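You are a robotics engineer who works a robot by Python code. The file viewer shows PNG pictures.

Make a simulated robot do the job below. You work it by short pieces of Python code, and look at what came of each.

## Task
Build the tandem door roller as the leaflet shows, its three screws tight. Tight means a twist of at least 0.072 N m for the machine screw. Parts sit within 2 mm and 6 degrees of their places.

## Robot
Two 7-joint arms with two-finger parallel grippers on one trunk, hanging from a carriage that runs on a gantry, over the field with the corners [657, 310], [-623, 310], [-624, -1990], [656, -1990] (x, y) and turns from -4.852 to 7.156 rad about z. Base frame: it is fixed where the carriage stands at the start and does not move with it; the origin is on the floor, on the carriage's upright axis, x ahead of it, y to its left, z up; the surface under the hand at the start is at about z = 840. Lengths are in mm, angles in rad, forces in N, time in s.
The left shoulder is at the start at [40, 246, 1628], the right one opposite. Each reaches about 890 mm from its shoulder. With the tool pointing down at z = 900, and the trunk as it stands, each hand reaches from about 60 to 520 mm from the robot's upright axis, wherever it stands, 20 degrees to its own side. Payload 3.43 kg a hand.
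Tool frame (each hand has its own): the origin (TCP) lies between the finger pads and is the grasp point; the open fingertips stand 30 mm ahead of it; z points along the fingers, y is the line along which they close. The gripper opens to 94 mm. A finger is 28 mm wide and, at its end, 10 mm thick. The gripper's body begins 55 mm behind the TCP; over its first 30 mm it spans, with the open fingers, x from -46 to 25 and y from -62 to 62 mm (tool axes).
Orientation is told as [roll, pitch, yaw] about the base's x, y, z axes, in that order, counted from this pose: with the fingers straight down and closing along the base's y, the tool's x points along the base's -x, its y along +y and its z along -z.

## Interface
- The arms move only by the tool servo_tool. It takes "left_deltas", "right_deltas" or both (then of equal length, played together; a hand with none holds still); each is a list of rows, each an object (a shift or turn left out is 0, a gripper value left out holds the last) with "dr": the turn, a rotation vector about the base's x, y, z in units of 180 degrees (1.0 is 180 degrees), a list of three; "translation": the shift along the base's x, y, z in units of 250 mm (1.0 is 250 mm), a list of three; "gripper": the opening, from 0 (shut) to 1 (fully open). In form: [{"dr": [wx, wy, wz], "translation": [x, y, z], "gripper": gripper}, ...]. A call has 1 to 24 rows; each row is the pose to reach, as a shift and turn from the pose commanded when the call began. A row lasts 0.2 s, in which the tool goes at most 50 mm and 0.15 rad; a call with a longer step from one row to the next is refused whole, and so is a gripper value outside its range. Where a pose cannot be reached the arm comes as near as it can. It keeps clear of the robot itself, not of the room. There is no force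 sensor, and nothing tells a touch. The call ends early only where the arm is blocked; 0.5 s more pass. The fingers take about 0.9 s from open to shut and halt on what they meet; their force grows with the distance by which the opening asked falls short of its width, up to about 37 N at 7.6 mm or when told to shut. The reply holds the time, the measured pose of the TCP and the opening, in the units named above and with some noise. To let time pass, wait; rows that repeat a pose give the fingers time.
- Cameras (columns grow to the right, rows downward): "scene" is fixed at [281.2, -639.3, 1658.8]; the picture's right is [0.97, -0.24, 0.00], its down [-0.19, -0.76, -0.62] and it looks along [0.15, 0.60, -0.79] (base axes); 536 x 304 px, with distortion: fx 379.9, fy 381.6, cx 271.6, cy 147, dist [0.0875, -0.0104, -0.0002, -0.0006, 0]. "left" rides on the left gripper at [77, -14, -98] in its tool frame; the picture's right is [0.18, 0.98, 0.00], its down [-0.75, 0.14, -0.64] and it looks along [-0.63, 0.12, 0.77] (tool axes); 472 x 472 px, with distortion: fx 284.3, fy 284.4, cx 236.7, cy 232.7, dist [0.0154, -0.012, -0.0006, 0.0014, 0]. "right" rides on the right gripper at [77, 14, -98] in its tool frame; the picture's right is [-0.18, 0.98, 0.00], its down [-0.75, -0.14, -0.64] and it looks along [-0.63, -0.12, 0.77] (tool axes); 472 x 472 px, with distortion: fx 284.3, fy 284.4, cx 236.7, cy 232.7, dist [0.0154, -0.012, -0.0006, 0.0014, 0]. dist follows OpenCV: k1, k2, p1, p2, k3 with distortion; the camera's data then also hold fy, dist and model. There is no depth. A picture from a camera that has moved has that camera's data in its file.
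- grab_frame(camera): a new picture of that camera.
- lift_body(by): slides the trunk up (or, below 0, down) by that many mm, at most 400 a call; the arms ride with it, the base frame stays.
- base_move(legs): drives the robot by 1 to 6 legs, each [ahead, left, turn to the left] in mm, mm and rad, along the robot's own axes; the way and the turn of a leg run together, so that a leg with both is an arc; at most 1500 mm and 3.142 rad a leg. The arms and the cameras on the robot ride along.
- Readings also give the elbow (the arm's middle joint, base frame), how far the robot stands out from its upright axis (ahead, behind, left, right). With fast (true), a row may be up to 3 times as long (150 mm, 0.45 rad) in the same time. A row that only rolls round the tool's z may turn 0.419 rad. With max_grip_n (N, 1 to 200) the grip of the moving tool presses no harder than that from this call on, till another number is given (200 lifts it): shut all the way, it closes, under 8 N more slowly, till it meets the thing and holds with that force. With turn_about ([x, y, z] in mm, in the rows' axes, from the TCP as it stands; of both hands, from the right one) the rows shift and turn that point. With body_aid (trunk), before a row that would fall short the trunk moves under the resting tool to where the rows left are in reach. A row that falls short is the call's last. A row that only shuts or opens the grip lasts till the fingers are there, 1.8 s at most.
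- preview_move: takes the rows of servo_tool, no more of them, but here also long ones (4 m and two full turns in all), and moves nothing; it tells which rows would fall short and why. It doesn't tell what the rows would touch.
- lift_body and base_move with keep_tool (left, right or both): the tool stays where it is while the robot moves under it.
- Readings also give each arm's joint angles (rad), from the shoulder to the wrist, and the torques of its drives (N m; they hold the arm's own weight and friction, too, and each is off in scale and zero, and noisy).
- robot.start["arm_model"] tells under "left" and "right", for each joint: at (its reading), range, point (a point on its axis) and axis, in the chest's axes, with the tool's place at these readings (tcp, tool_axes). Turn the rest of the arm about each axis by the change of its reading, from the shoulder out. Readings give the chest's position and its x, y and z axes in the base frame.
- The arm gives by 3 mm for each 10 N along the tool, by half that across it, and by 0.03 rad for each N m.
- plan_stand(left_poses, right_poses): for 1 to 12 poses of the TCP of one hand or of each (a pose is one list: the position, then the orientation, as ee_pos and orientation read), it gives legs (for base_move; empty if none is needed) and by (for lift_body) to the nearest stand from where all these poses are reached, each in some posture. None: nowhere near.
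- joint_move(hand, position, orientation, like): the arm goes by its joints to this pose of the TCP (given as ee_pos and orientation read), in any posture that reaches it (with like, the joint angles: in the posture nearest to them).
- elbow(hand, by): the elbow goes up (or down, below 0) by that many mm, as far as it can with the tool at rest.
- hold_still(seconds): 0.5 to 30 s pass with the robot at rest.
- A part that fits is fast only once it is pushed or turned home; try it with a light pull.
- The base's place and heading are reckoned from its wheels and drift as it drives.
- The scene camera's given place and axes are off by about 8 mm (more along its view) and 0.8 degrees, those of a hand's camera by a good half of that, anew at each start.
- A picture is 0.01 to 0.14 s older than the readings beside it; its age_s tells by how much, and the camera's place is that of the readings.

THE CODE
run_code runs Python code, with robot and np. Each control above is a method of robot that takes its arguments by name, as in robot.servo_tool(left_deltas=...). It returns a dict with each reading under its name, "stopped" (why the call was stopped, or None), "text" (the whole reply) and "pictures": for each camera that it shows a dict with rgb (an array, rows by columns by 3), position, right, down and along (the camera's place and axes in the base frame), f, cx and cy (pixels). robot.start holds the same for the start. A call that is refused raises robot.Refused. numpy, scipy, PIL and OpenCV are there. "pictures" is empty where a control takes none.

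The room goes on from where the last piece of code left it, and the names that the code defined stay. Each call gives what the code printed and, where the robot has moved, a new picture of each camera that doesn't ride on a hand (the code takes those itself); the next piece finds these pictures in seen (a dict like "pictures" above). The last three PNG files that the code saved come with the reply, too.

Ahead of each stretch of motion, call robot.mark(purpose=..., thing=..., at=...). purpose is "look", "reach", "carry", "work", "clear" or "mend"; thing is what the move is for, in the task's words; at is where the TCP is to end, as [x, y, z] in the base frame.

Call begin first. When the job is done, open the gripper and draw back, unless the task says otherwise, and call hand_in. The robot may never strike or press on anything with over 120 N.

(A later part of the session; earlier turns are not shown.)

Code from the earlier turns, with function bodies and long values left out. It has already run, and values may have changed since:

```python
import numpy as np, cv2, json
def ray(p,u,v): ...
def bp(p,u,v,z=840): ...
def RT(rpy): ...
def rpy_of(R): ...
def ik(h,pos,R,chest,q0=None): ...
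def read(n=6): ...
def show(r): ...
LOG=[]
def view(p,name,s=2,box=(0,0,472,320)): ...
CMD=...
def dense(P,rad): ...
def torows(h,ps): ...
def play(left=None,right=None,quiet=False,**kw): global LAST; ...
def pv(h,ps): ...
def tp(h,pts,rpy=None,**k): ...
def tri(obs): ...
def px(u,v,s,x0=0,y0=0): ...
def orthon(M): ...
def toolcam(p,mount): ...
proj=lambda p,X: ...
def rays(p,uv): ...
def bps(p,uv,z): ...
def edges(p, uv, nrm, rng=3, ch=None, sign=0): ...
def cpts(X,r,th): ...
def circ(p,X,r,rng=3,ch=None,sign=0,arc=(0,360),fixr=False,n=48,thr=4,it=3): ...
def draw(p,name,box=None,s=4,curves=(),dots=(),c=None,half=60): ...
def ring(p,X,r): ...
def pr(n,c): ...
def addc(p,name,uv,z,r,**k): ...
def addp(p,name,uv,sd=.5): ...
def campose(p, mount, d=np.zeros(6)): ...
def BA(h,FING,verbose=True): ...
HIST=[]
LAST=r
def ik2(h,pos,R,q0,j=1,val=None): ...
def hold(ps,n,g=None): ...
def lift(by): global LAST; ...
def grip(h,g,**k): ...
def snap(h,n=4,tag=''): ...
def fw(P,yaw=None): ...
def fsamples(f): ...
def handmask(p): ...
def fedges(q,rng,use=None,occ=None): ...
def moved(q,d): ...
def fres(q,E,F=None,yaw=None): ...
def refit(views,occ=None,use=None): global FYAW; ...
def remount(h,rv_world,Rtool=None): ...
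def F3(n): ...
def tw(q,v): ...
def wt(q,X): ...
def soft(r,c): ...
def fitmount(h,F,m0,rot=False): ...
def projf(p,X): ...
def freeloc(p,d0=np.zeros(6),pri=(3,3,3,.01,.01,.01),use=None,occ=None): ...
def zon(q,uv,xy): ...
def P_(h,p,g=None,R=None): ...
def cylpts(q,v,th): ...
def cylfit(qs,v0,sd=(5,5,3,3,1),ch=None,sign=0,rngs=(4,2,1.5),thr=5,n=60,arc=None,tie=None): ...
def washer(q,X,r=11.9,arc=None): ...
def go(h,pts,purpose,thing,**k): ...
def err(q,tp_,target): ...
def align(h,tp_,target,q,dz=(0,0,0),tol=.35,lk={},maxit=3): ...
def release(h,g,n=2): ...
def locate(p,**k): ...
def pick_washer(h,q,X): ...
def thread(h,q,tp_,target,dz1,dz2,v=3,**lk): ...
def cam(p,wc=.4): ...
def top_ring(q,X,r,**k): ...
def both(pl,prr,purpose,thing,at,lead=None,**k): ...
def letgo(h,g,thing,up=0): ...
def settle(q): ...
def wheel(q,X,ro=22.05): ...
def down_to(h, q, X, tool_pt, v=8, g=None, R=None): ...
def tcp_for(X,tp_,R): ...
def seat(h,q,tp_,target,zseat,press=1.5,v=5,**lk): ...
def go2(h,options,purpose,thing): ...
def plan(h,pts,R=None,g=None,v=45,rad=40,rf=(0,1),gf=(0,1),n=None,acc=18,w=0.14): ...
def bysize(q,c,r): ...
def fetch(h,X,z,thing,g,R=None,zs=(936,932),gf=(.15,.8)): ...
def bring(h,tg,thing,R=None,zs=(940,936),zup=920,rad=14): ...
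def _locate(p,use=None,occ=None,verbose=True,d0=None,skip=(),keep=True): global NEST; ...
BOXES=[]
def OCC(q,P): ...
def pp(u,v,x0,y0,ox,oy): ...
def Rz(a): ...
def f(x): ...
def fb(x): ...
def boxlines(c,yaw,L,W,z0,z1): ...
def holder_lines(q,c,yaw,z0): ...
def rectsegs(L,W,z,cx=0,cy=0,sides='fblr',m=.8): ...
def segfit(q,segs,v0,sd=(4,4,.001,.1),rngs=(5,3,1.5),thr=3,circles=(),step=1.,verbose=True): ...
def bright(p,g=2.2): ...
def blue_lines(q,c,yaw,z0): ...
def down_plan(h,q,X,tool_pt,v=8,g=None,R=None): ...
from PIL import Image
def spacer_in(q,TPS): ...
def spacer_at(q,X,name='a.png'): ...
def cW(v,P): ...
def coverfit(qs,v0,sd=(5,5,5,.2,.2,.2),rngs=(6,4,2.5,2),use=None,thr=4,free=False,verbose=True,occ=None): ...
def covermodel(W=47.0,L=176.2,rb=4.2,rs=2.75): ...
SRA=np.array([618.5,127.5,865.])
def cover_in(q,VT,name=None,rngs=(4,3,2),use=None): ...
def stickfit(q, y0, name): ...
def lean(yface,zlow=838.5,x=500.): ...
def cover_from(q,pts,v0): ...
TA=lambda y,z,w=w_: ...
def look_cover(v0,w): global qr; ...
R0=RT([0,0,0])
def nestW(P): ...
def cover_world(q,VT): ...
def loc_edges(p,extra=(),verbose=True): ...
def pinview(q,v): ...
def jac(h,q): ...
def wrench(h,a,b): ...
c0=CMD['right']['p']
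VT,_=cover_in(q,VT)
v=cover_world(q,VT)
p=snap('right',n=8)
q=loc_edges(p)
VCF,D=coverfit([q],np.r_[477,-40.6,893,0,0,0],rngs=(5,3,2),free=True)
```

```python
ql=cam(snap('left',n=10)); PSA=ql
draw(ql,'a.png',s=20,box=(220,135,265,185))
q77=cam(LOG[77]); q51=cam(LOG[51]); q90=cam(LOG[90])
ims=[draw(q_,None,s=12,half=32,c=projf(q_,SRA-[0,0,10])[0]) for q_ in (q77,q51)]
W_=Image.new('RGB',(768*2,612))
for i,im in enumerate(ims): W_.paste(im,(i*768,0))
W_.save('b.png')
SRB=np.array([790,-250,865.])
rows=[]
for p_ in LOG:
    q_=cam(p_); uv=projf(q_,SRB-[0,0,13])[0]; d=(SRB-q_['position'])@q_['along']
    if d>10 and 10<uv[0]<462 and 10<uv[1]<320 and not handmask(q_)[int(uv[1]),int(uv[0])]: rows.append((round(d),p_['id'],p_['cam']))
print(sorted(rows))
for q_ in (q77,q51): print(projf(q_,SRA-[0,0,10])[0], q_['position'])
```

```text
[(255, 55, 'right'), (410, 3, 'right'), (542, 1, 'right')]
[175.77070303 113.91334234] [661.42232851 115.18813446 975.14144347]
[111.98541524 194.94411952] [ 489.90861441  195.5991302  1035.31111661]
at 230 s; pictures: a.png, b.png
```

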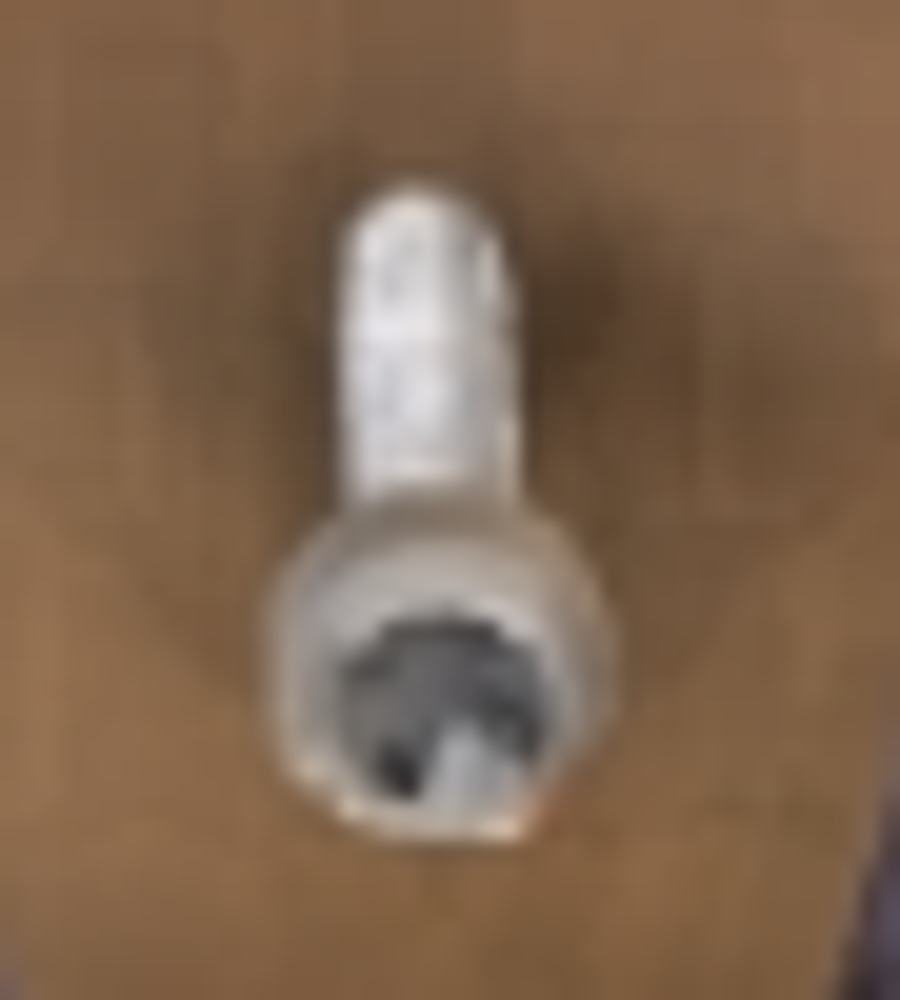

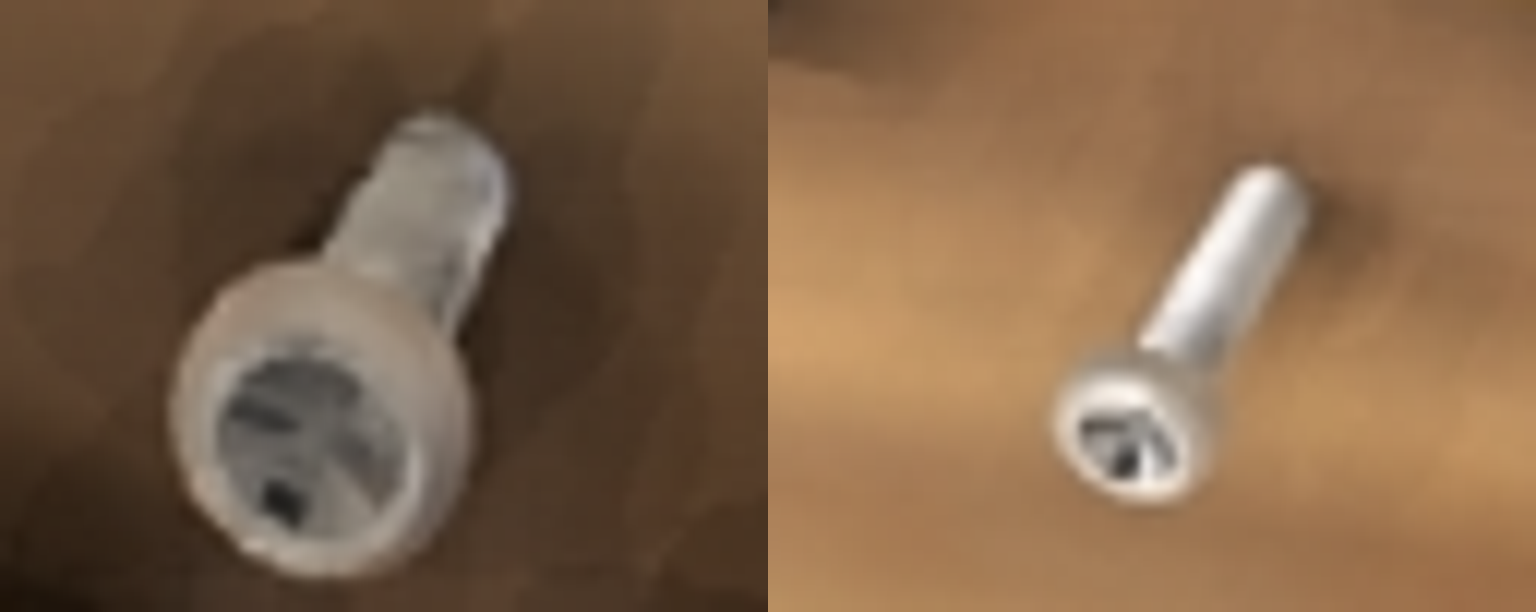

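```python
X,r=tri([(ql,*px(442,715,20,220,135)),(q77,*px(312,440,12,143,88)),(q51,*px(360,443,12,79,169))]); print(X,r); SRA=X
dist=lambda q,X:(X-q['position'])@q['along']
print('head dia',(615-268)/20/284.3*dist(ql,X-[0,0,2.5]),'shank',(520-340)/20/284.3*dist(ql,X-[0,0,17]),'recess',(548-335)/20/284.3*dist(ql,X), 'head77',(472-170)/12/284.3*dist(q77,X-[0,0,2.5]))
def screwlines(q,X,L=27.,H=3.8,R=4.7,r=2.5):
    return [(ring(q,X,3.),'red'),(ring(q,X-[0,0,H],R),'lime'),(ring(q,X-[0,0,1.8],R),'lime'),(ring(q,X-[0,0,L],r-.5),'cyan'),(ring(q,X-[0,0,L-.8],r),'cyan')]
L=X[2]-838.5
ims=[draw(q_,None,s=12,half=32,c=projf(q_,SRA-[0,0,10])[0],curves=screwlines(q_,X,L)) for q_ in (q77,q51,ql)]
W_=Image.new('RGB',(768*3,612))
for i,im in enumerate(ims): W_.paste(im,(i*768,0))
W_.save('a.png')
ims=[draw(cam(LOG[i]),None,s=6,half=60,c=projf(cam(LOG[i]),SRB-[0,0,10])[0],curves=screwlines(cam(LOG[i]),SRB,L)) for i in (55,3,1)]
W_=Image.new('RGB',(720*3,576))
for i,im in enumerate(ims): W_.paste(im,(i*720,0))
W_.save('b.png')
for i in (55,3,1): print(projf(cam(LOG[i]),SRB-[0,0,10])[0],cam(LOG[i])['position'])
```

```text
[618.80526882 128.68695354 867.71239701] [0.1, 0.5, 0.5]
head dia 9.221323898508913 shank 5.135635110648123 recess 5.5884866164412585 head77 9.546115156097443
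[198.32679052 293.29797362] [ 589.47610667 -175.75206327 1020.59783153]
[145.07510282 286.02548575] [ 492.79526142  -54.6326816  1123.59783333]
[166.30995393 213.9105041 ] [ 495.01984779  -53.93937805 1298.50636452]
at 230 s; pictures: none, as the robot has not moved
```

```python
def sheet(ims,name):
    w=sum(i.width for i in ims); h=max(i.height for i in ims); W_=Image.new('RGB',(w,h)); x=0
    for im in ims: W_.paste(im,(x,0)); x+=im.width
    if w>1800: W_=W_.resize((1800,int(h*1800/w)),Image.LANCZOS)
    W_.save(name)
sheet([draw(q_,None,s=9,half=32,c=projf(q_,SRA-[0,0,10])[0],curves=screwlines(q_,X,L)) for q_ in (q77,q51,ql)],'a.png')
sheet([draw(cam(LOG[i]),None,s=5,half=60,c=projf(cam(LOG[i]),SRB-[0,0,10])[0],curves=screwlines(cam(LOG[i]),SRB,L)) for i in (55,3,1)],'b.png')
```

```text
at 230 s; pictures: a.png, b.png
```

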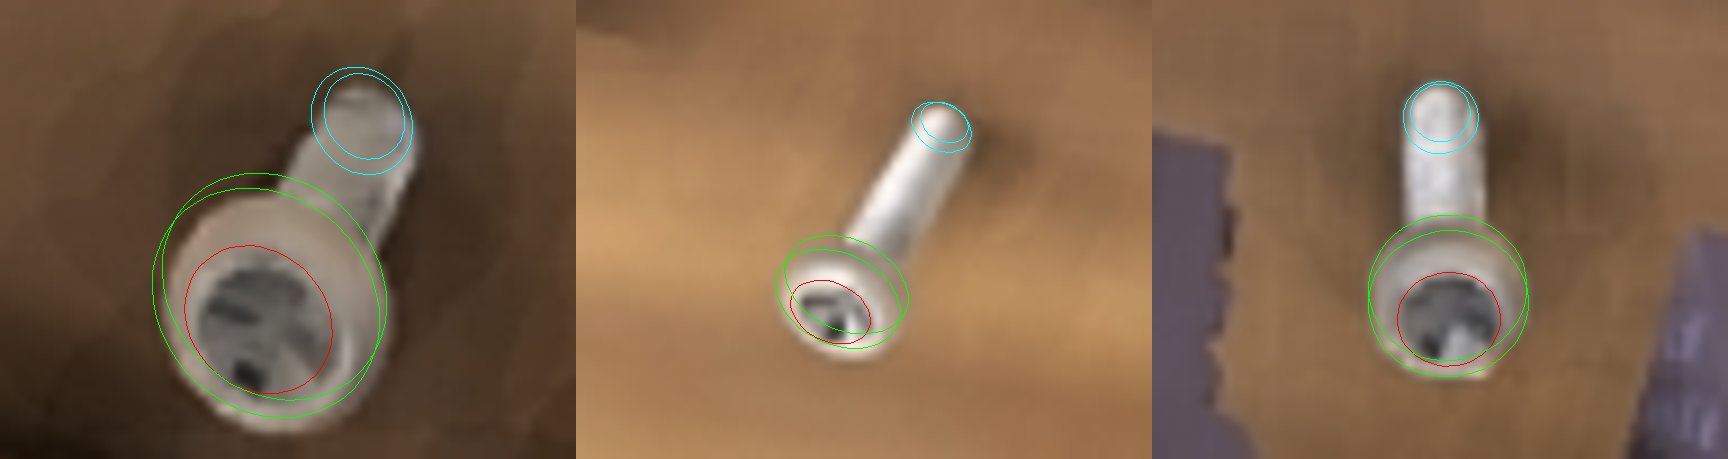

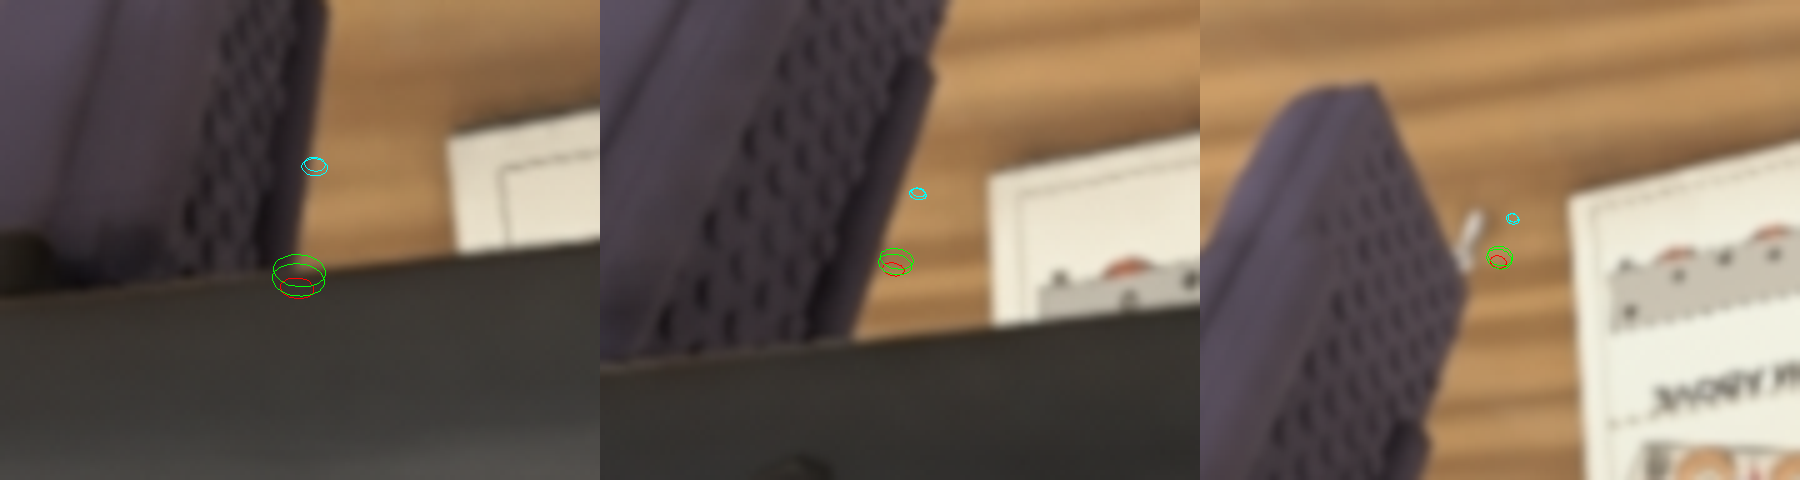

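```python
q1,q3,q55=cam(LOG[1]),cam(LOG[3]),cam(LOG[55])
B=bp(q1,*px(276,215,5,106,165),838.5); print('B',B)
print('corner',tri([(q55,*px(449,135,5,138,245)),(q3,*px(389,177,5,85,238)),(q1,*px(370,197,5,106,165))]))
s=robot.grab_frame(camera='scene')['pictures']['scene']
S_=dict(s); 
for k in ('position','right','down','along'): S_[k]=np.array(s[k])
print([k for k in s]); 
for nm,uv in (('B tip',(1316,575)),('A tip',(964,289)),('leaf corner',(1291,531)),('leaf left corner',(1058,218))):
    print(nm,bp(S_,*px(*uv,3),838.5).round(1))
for nm,uv in (('leaf top right',(1606,256)),):
    d=ray(S_,*px(*uv,3)); 
    for z in (1100,1130,1160,1200): print(nm,bp(S_,*px(*uv,3),z).round())
view(q1,'a.png',s=3,box=(0,100,472,340))
```

```text
B [ 784.39622096 -262.81915042  838.5       ]
corner (array([ 779.10761562, -221.41796834,  843.36783292]), [1.0, 0.4, 0.5])
['position', 'right', 'down', 'along', 'f', 'cx', 'cy', 'fy', 'dist', 'model', 'age_s', 'rgb']
B tip [ 804.  -250.3  838.5]
A tip [630.9 139.1 838.5]
leaf corner [ 805.8 -206.3  838.5]
leaf left corner [762.  216.1 838.5]
leaf top right [ 951. -189. 1100.]
leaf top right [ 915. -213. 1130.]
leaf top right [ 879. -238. 1160.]
leaf top right [ 831. -270. 1200.]
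at 230 s; pictures: a.png
```

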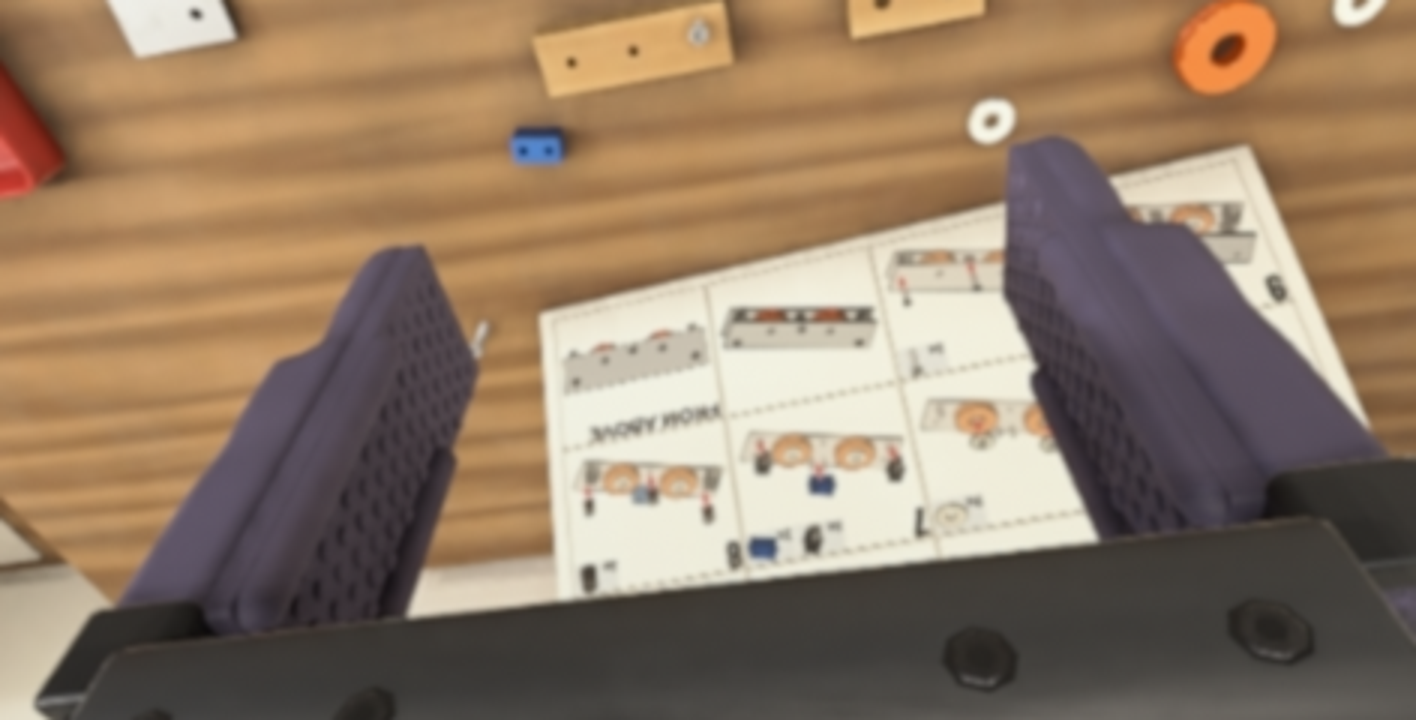

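```python
def screwtop(q,X,name=None):
    # recess rim at the head's top
    c=circ(q,X,2.8,rng=3,ch=[1,1,1],sign=1,thr=6,fixr=True,arc=(70,290))
    v,D=cylfit([q],[c['X'][0],c['X'][1],X[2]-1.9,X[2]-3.7,4.65],sd=(3,3,.01,.01,.01),rngs=(3,2,1.5),thr=3)
    print('recess',c['X'].round(2),'head',v[:2].round(2))
    Y=np.array([v[0],v[1],X[2]])
    if name: draw(q,name,s=12,half=32,c=projf(q,Y-[0,0,10])[0],curves=screwlines(q,Y,29.2),dots=[(D[0][2],'yellow')])
    return Y
XA_=screwtop(ql,SRA,'a.png'); print(wt(ql,XA_))
pl=down_plan('left',ql,XA_,[0,0,25.],v=6,g=.2)
c0=CMD['right']['p']; SRB=np.array([784.4,-262.8,867.7]); RB=RT([0,0,.7])
prr=plan('right',[[c0[0],c0[1],942],[700,-215,940],[776,-270,922]],R=RB,rf=(.12,.95),rad=14,g=.26,gf=(.2,.6),v=40)
print(len(prr),pv('right',prr))
print(pv('right',plan('right',[[c0[0],c0[1],942],[700,-215,940],[776,-270,922],[784.4,-262.8,892]],R=RB,rf=(.12,.85),rad=14,g=.26,gf=(.2,.6),v=40)))
```

```text
cyl [618.9  128.67 865.81 864.01   4.65] sd [0.04 0.04 0.01 0.01 0.01] med 0.15 [57]
recess [618.83 128.65 867.71] head [618.9  128.67]
[ 1.05727066  1.97560281 40.38352017]
21 every row is in reach
every row is in reach
at 230 s; pictures: scene, a.png
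```

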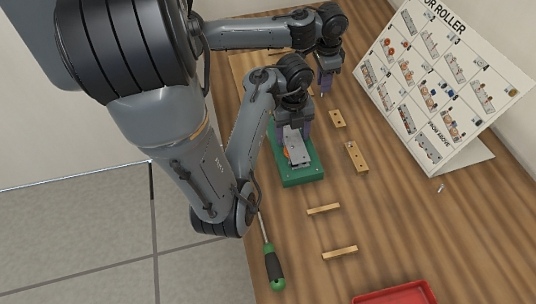

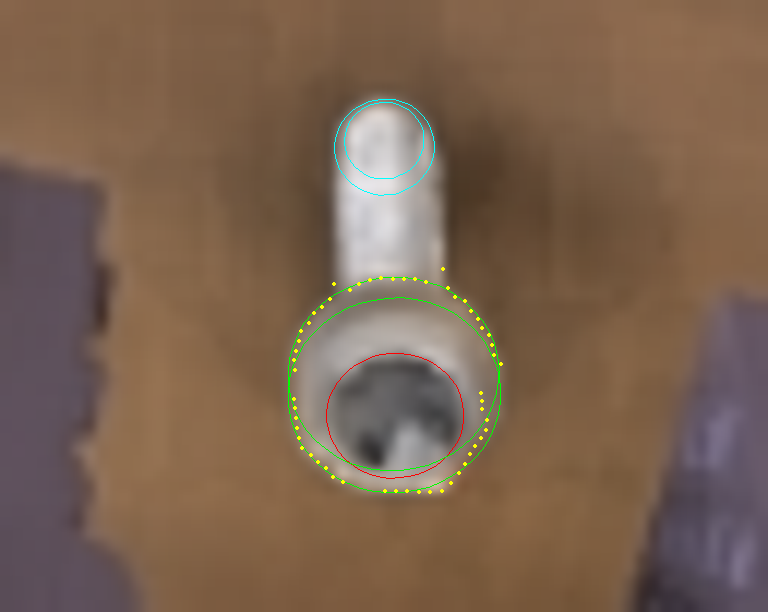

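```python
prr=plan('right',[[c0[0],c0[1],943],[700,-215,940],[776,-270,922]],R=RB,rf=(.14,.95),rad=10,g=.26,gf=(.2,.6),v=40,acc=9)
print([ (x['p']-c0).round(1).tolist() for x in prr[:4]],len(prr))
both(pl,prr,'reach','screw',pl[-1]['p'],lead='right')
ql=cam(snap('left',n=6)); XA2=screwtop(ql,XA_,'a.png'); print(wt(ql,XA2))
qr=cam(snap('right',n=8)); PSRB=qr; view(qr,'b.png',s=3)
```

```text
[[0.0, 0.0, 4.4], [0.0, 0.0, 17.6], [11.5, -8.9, 28.7], [30.4, -23.5, 28.5]] 23
t235.4 left cmd [619.6 129.2 892.6] err [ 0.  -1.5  0.3] rot [-0.    -0.003 -0.003] w 18.9 q [0.003, 0.012, -0.169, 1.632, 0.206, -1.632, -0.035] chest 1430.3
t235.4 right cmd [ 776. -270.  922.] err [-1.1  1.1  0.9] rot [0.004 0.001 0.002] w 25.1 q [0.508, -0.024, -0.045, 1.042, -0.269, -1.552, -0.387] chest 1430.3
cyl [618.59 128.4  865.81 864.01   4.65] sd [0.04 0.04 0.01 0.01 0.01] med 0.22 [47]
recess [618.44 128.48 867.71] head [618.59 128.4 ]
[ 1.41117026 -0.29785903 25.01120129]
at 235 s; pictures: scene, a.png, b.png
```

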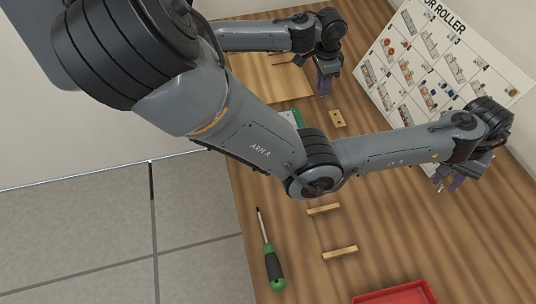

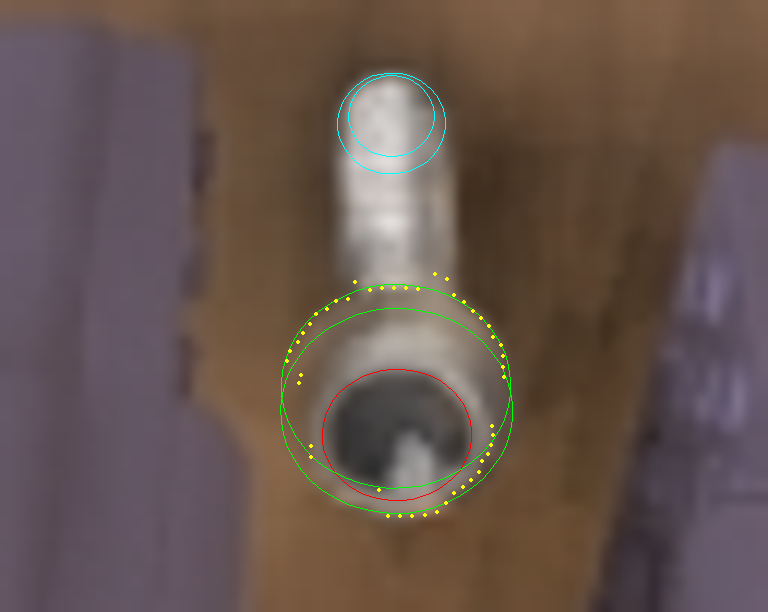

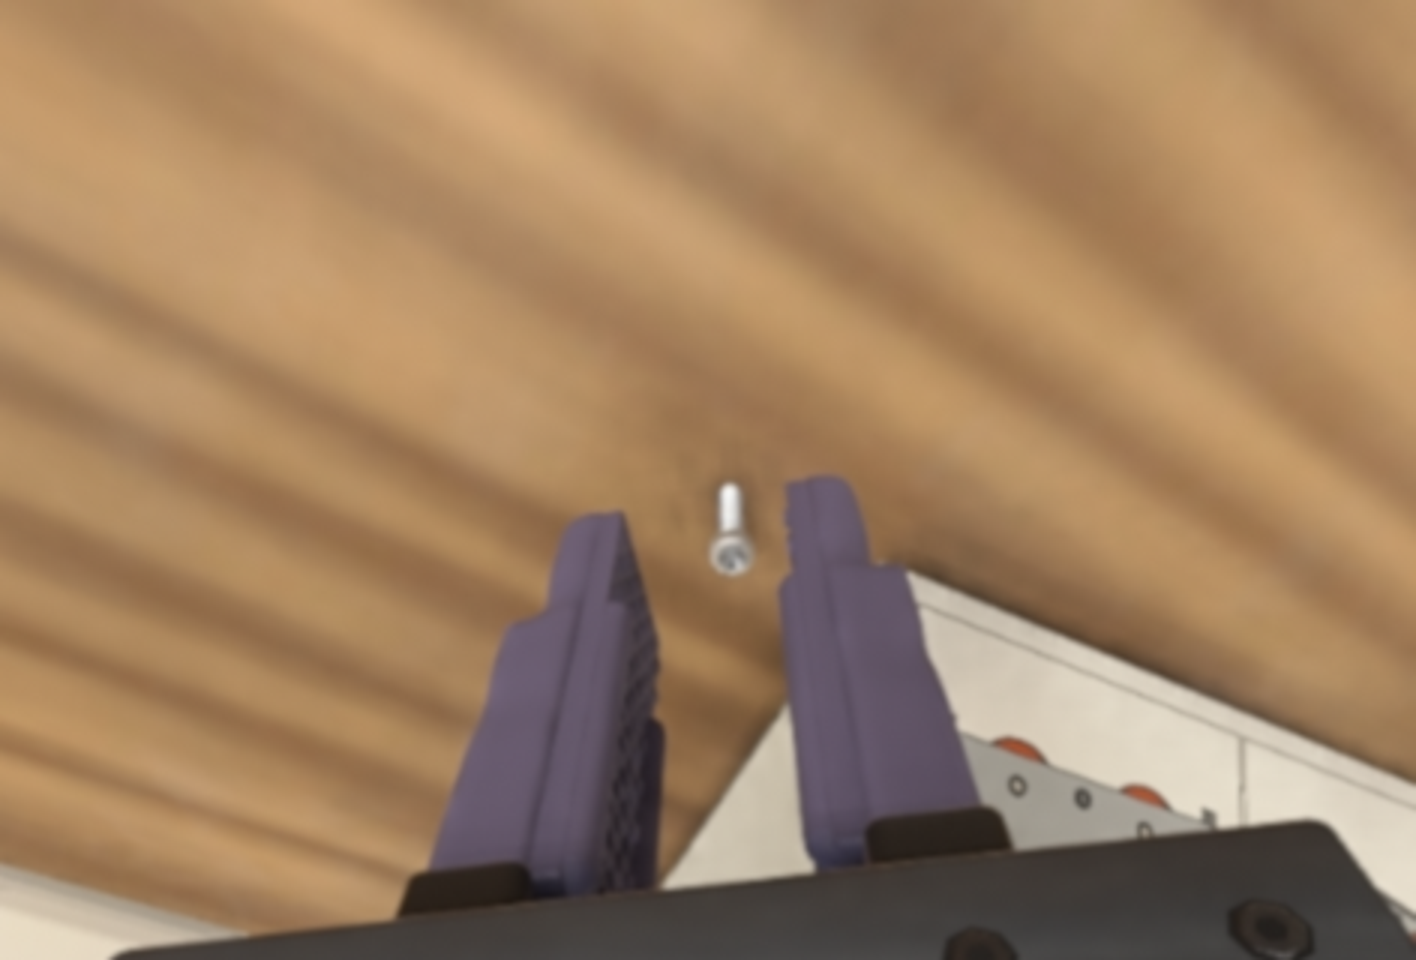

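```python
grip('left',0,max_grip_n=15)
ql=cam(snap('left',n=6))
def screw_in(q,ST,name=None,L=29.2):
    # ST = (top, tip) in tool; refit from the recess rim and the tip's outline
    top=tw(q,ST[0]); tip=tw(q,ST[1])
    c=circ(q,top,2.8,rng=3,ch=[1,1,1],sign=1,thr=4,fixr=True,arc=np.degrees(rpy_of(q['RT'])[2])+np.array([100,260]))
    y0=np.degrees(rpy_of(q['RT'])[2])
    t=circ(q,tip+[0,0,.8],2.45,rng=3,thr=4,fixr=True,arc=(y0+95,y0+265))
    a=wt(q,c['X']); b=wt(q,t['X']-[0,0,.8]); print('screw top in tool',a.round(2),'tip',b.round(2),'n',c['n'],t['n'],'rms',round(c['rms'],2),round(t['rms'],2))
    if name: draw(q,name,s=12,half=32,c=projf(q,top-[0,0,12])[0],curves=[(ring(q,c['X'],2.8),'red'),(ring(q,t['X'],2.45),'cyan')],dots=[(c['e'],'yellow'),(t['e'],'yellow')])
    return a,b
ST=screw_in(ql,(np.array([1.4,0,25]),np.array([1.4,0,54.2])),'a.png')
```

```text
t236.8 left cmd [619.6 129.2 892.6] err [ 0.  -1.6  0.3] rot [-0.    -0.003 -0.003] w 8.0 q [0.003, 0.012, -0.171, 1.632, 0.206, -1.632, -0.035] chest 1430.3
screw top in tool [ 0.39 -0.05 25.  ] tip [ 1.22 -0.22 54.2 ] n 21 21 rms 0.16 0.05
at 237 s; pictures: scene, a.png
```

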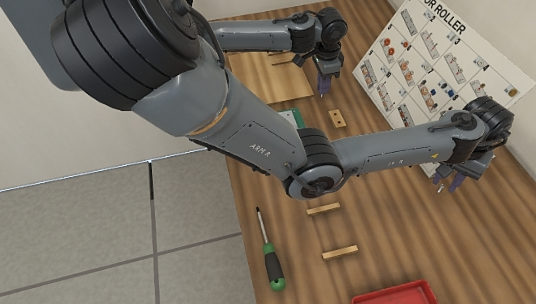

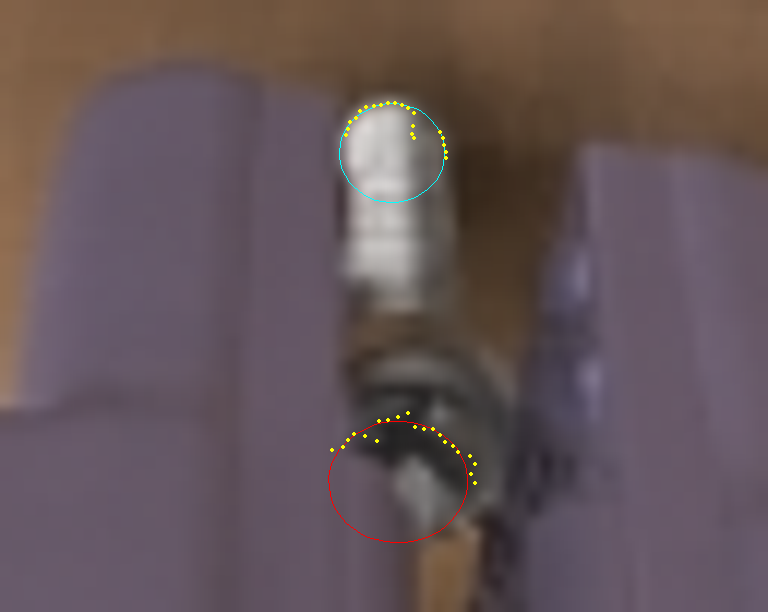

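```python
qr=PSRB
Xh=bp(qr,*px(732,557,3),867.7); Xt=bp(qr,*px(729,491,3),839.3); print(Xh,Xt)
XB_=screwtop(qr,Xh,'a.png'); print(wt(qr,XB_))
print('leaflet edge',[bp(qr,*px(u,v,3),z).round(1) for u,v,z in ((907,572,843),)])
robot.mark(purpose='reach',thing='screw',at=[float(XB_[0]),float(XB_[1]),892.7])
down_to('right',qr,XB_,[0.3,0,37.],v=10,g=.22)
qr=cam(snap('right',n=8)); XB2=screwtop(qr,XB_,'b.png'); print(wt(qr,XB2)); view(qr,'c.png',s=3)
```

```text
[ 784.4172154  -260.52670151  867.7       ] [ 784.23489173 -260.90137933  839.3       ]
cyl [ 785.11 -260.22  865.8   864.      4.64] sd [0.05 0.05 0.01 0.01 0.01] med 0.2 [58]
recess [ 784.53 -260.6   867.7 ] head [ 785.11 -260.22]
[-13.06803203   0.26214872  54.64083961]
leaflet edge [array([ 779.7, -214.6,  843. ])]
t237.9 right cmd [ 785.9 -261.   904.4] err [0.1 1.5 0.6] rot [0.005 0.004 0.002] w 20.9 q [0.562, -0.026, -0.079, 0.911, -0.246, -1.473, -0.384] chest 1430.3
cyl [ 784.76 -260.14  865.8   864.      4.65] sd [0.05 0.05 0.01 0.01 0.01] med 0.25 [56]
recess [ 784.09 -260.44  867.7 ] head [ 784.76 -260.14]
[ 0.49163795  0.40105007 36.75103681]
at 238 s; pictures: scene, a.png, b.png, c.png
```

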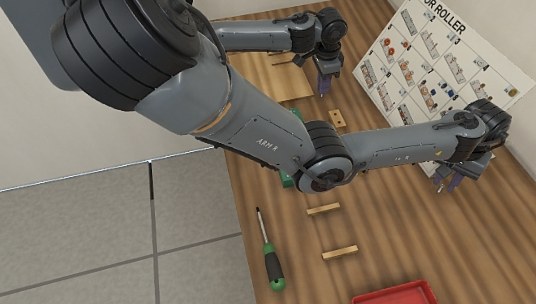

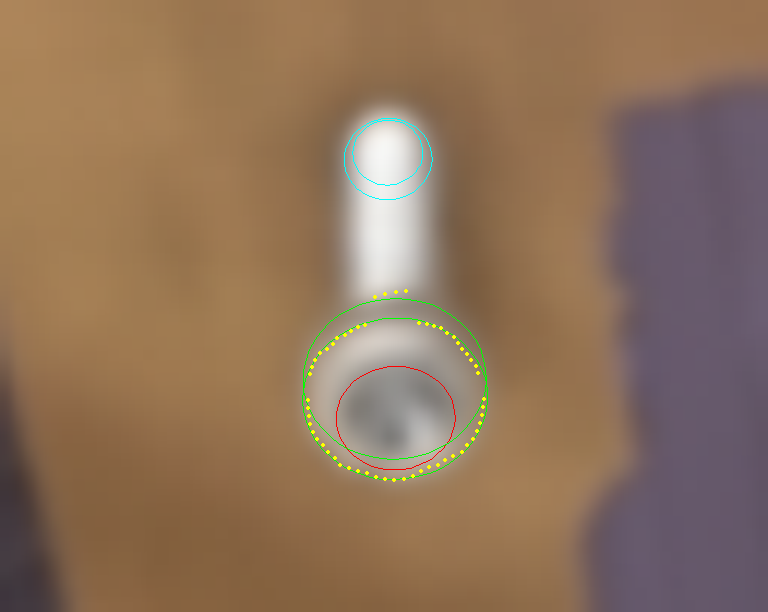

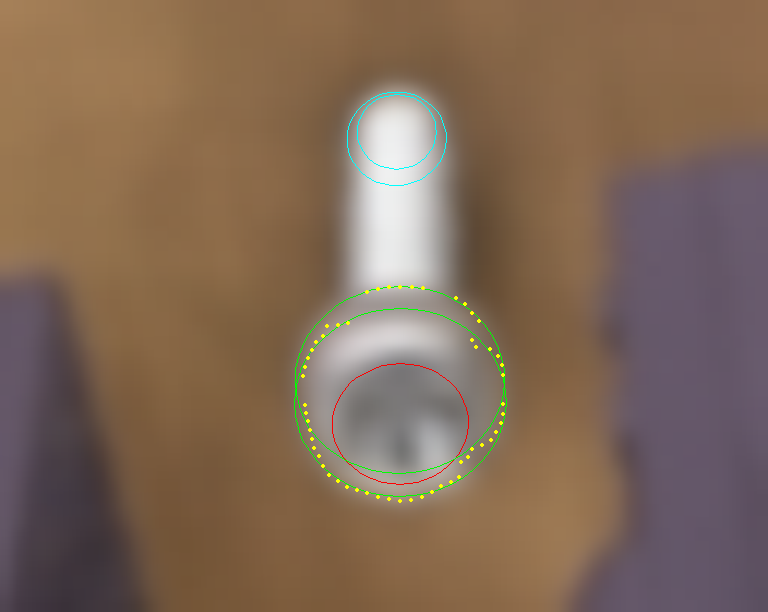

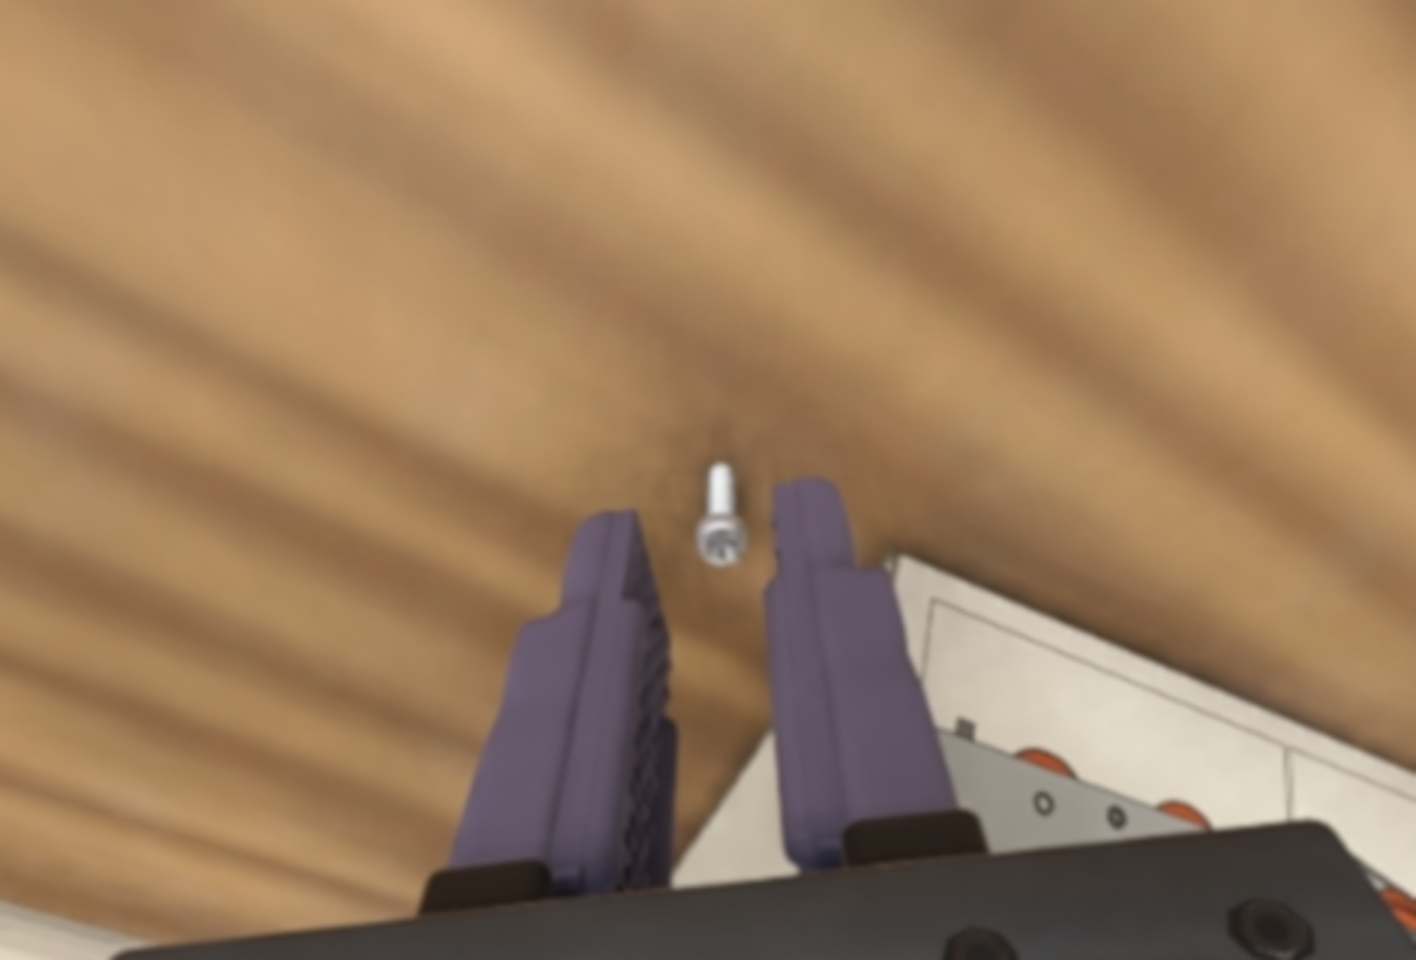

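```python
down_to('right',qr,XB2,[0.3,0,24.7],v=6,g=.185)
qr=cam(snap('right',n=6)); XB3=screwtop(qr,XB2); print(wt(qr,XB3))
assert abs(wt(qr,XB3)[1])<1.6
grip('right',0,max_grip_n=15)
qr=cam(snap('right',n=6))
t=wt(qr,XB3); STR=screw_in(qr,(np.array([t[0],0,t[2]]),np.array([t[0],0,t[2]+29.2])),'a.png')
assert 7<LAST['right_gripper_width']<9.5
robot.mark(purpose='carry',thing='screw',at=[float(x) for x in CMD['left']['p']+[0,0,60]])
lift(60)
ql=cam(snap('left',n=6)); ST2=screw_in(ql,ST,'b.png')
qr=cam(snap('right',n=6)); STR2=screw_in(qr,STR,'c.png')
print(LAST['left_gripper_width'],LAST['right_gripper_width'])
```

```text
t238.9 right cmd [ 785.4 -260.6  892.3] err [-0.5  0.3  1.8] rot [0.003 0.003 0.002] w 17.8 q [0.569, -0.023, -0.087, 0.869, -0.237, -1.436, -0.384] chest 1430.3
cyl [ 784.64 -260.49  865.8   864.      4.65] sd [0.04 0.04 0.01 0.01 0.01] med 0.14 [51]
recess [ 784.17 -261.13  867.7 ] head [ 784.64 -260.49]
[ 0.19867975  0.07414256 25.46464726]
t240.3 right cmd [ 785.4 -260.6  892.3] err [-1.4  0.5 -0.3] rot [0.003 0.003 0.002] w 8.3 q [0.571, -0.023, -0.089, 0.864, -0.237, -1.431, -0.384] chest 1430.3
screw top in tool [ 0.9   0.04 24.41] tip [ 0.17 -0.38 53.6 ] n 19 22 rms 0.1 0.14
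left [619.6 129.2 952.6] [ 0.7 -0.4  0.8]
right [ 785.4 -260.6  952.3] [-0.5  0.   0.8]
None [188.5, -68.1, 1489.5]
screw top in tool [ 0.5  -0.21 25.  ] tip [ 1.23 -0.38 54.2 ] n 20 15 rms 0.16 0.06
screw top in tool [ 0.9  -0.03 24.41] tip [ 0.17 -0.19 53.61] n 21 22 rms 0.11 0.15
8.3 8.3
at 242 s; pictures: scene, a.png, b.png, c.png
```

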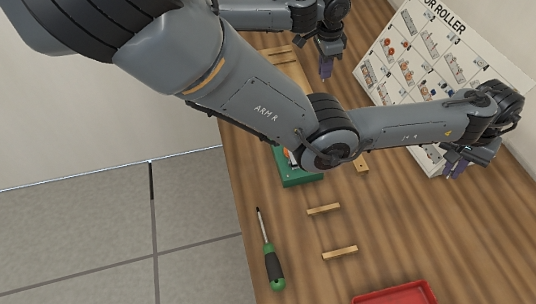

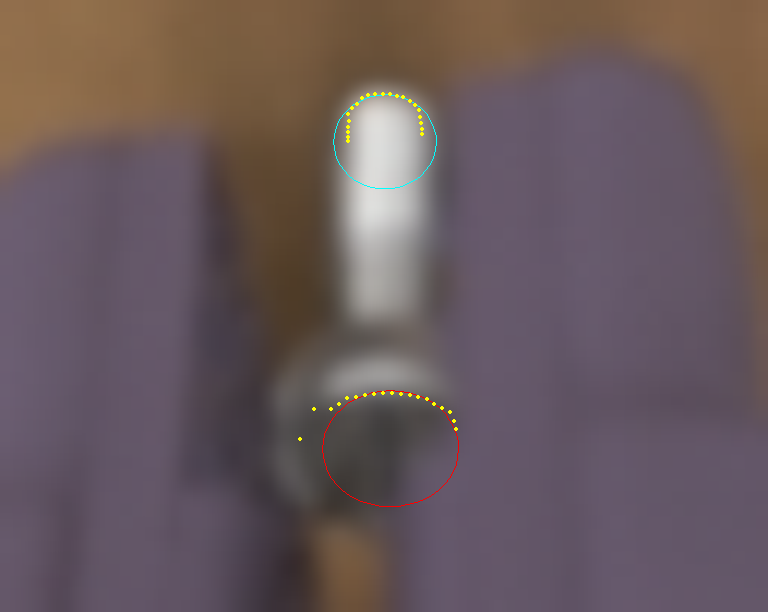

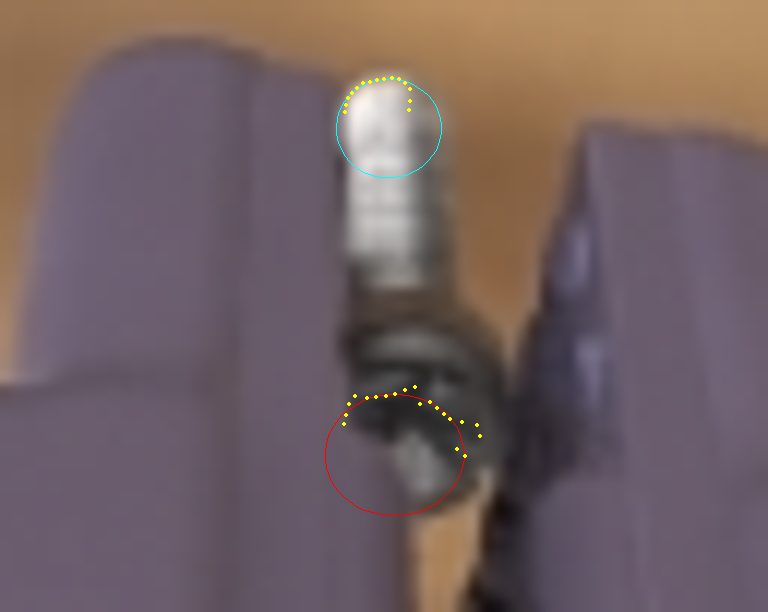

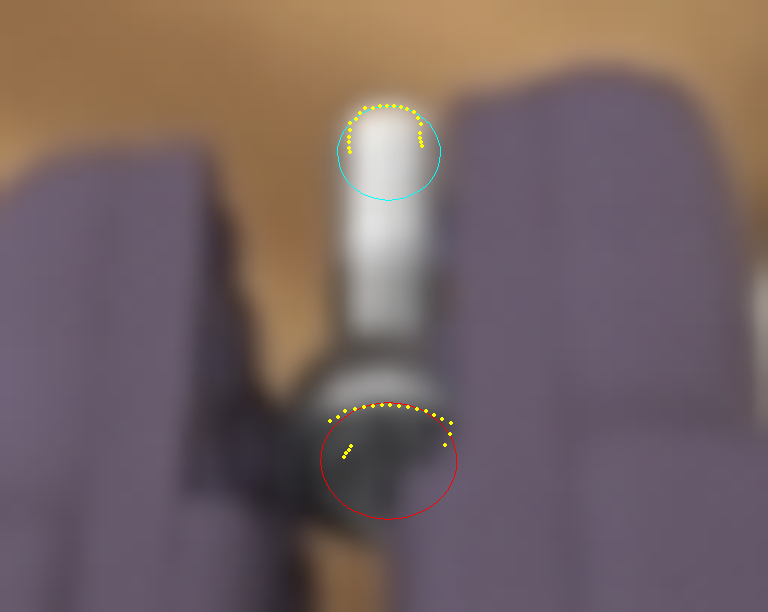

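```python
STL=np.array([1.22,-.2,54.2])
tg=tcp_for([487.2,33.7,900.5],STL,R0)
c=CMD['left']['p']
go('left',[[560,85,960],[tg[0]+8,tg[1]+6,958],tg],'carry','screw',rad=20,v=35)
p=snap('left',n=8); PL1=p
BOXES.append((450,502,-131,50,889,894))
q=locate(p,skip=('s0','s1','s2','pf'))
draw(q,'b.png',s=3,dots=[(e[2],'red') for e in q['E']])
view(q,'c.png',s=3)
```

```text
t243.9 left cmd [488.4  33.9 954.7] err [-0.5 -0.2 -0.5] rot [-0.002 -0.003 -0.001] w 8.3 q [-0.218, 0.178, -0.599, 1.904, 0.368, -1.627, 0.257] chest 1489.5
loc T [489.68  33.29 954.38] T-cmd [ 1.26 -0.61 -0.32] rpy [-0.0007 -0.0039 -0.0006] med 0.05 n 87 sd [0.17 0.27 0.26] nest [-0.218 -0.178  0.001] r1 pn ff fl
at 244 s; pictures: scene, b.png, c.png
```

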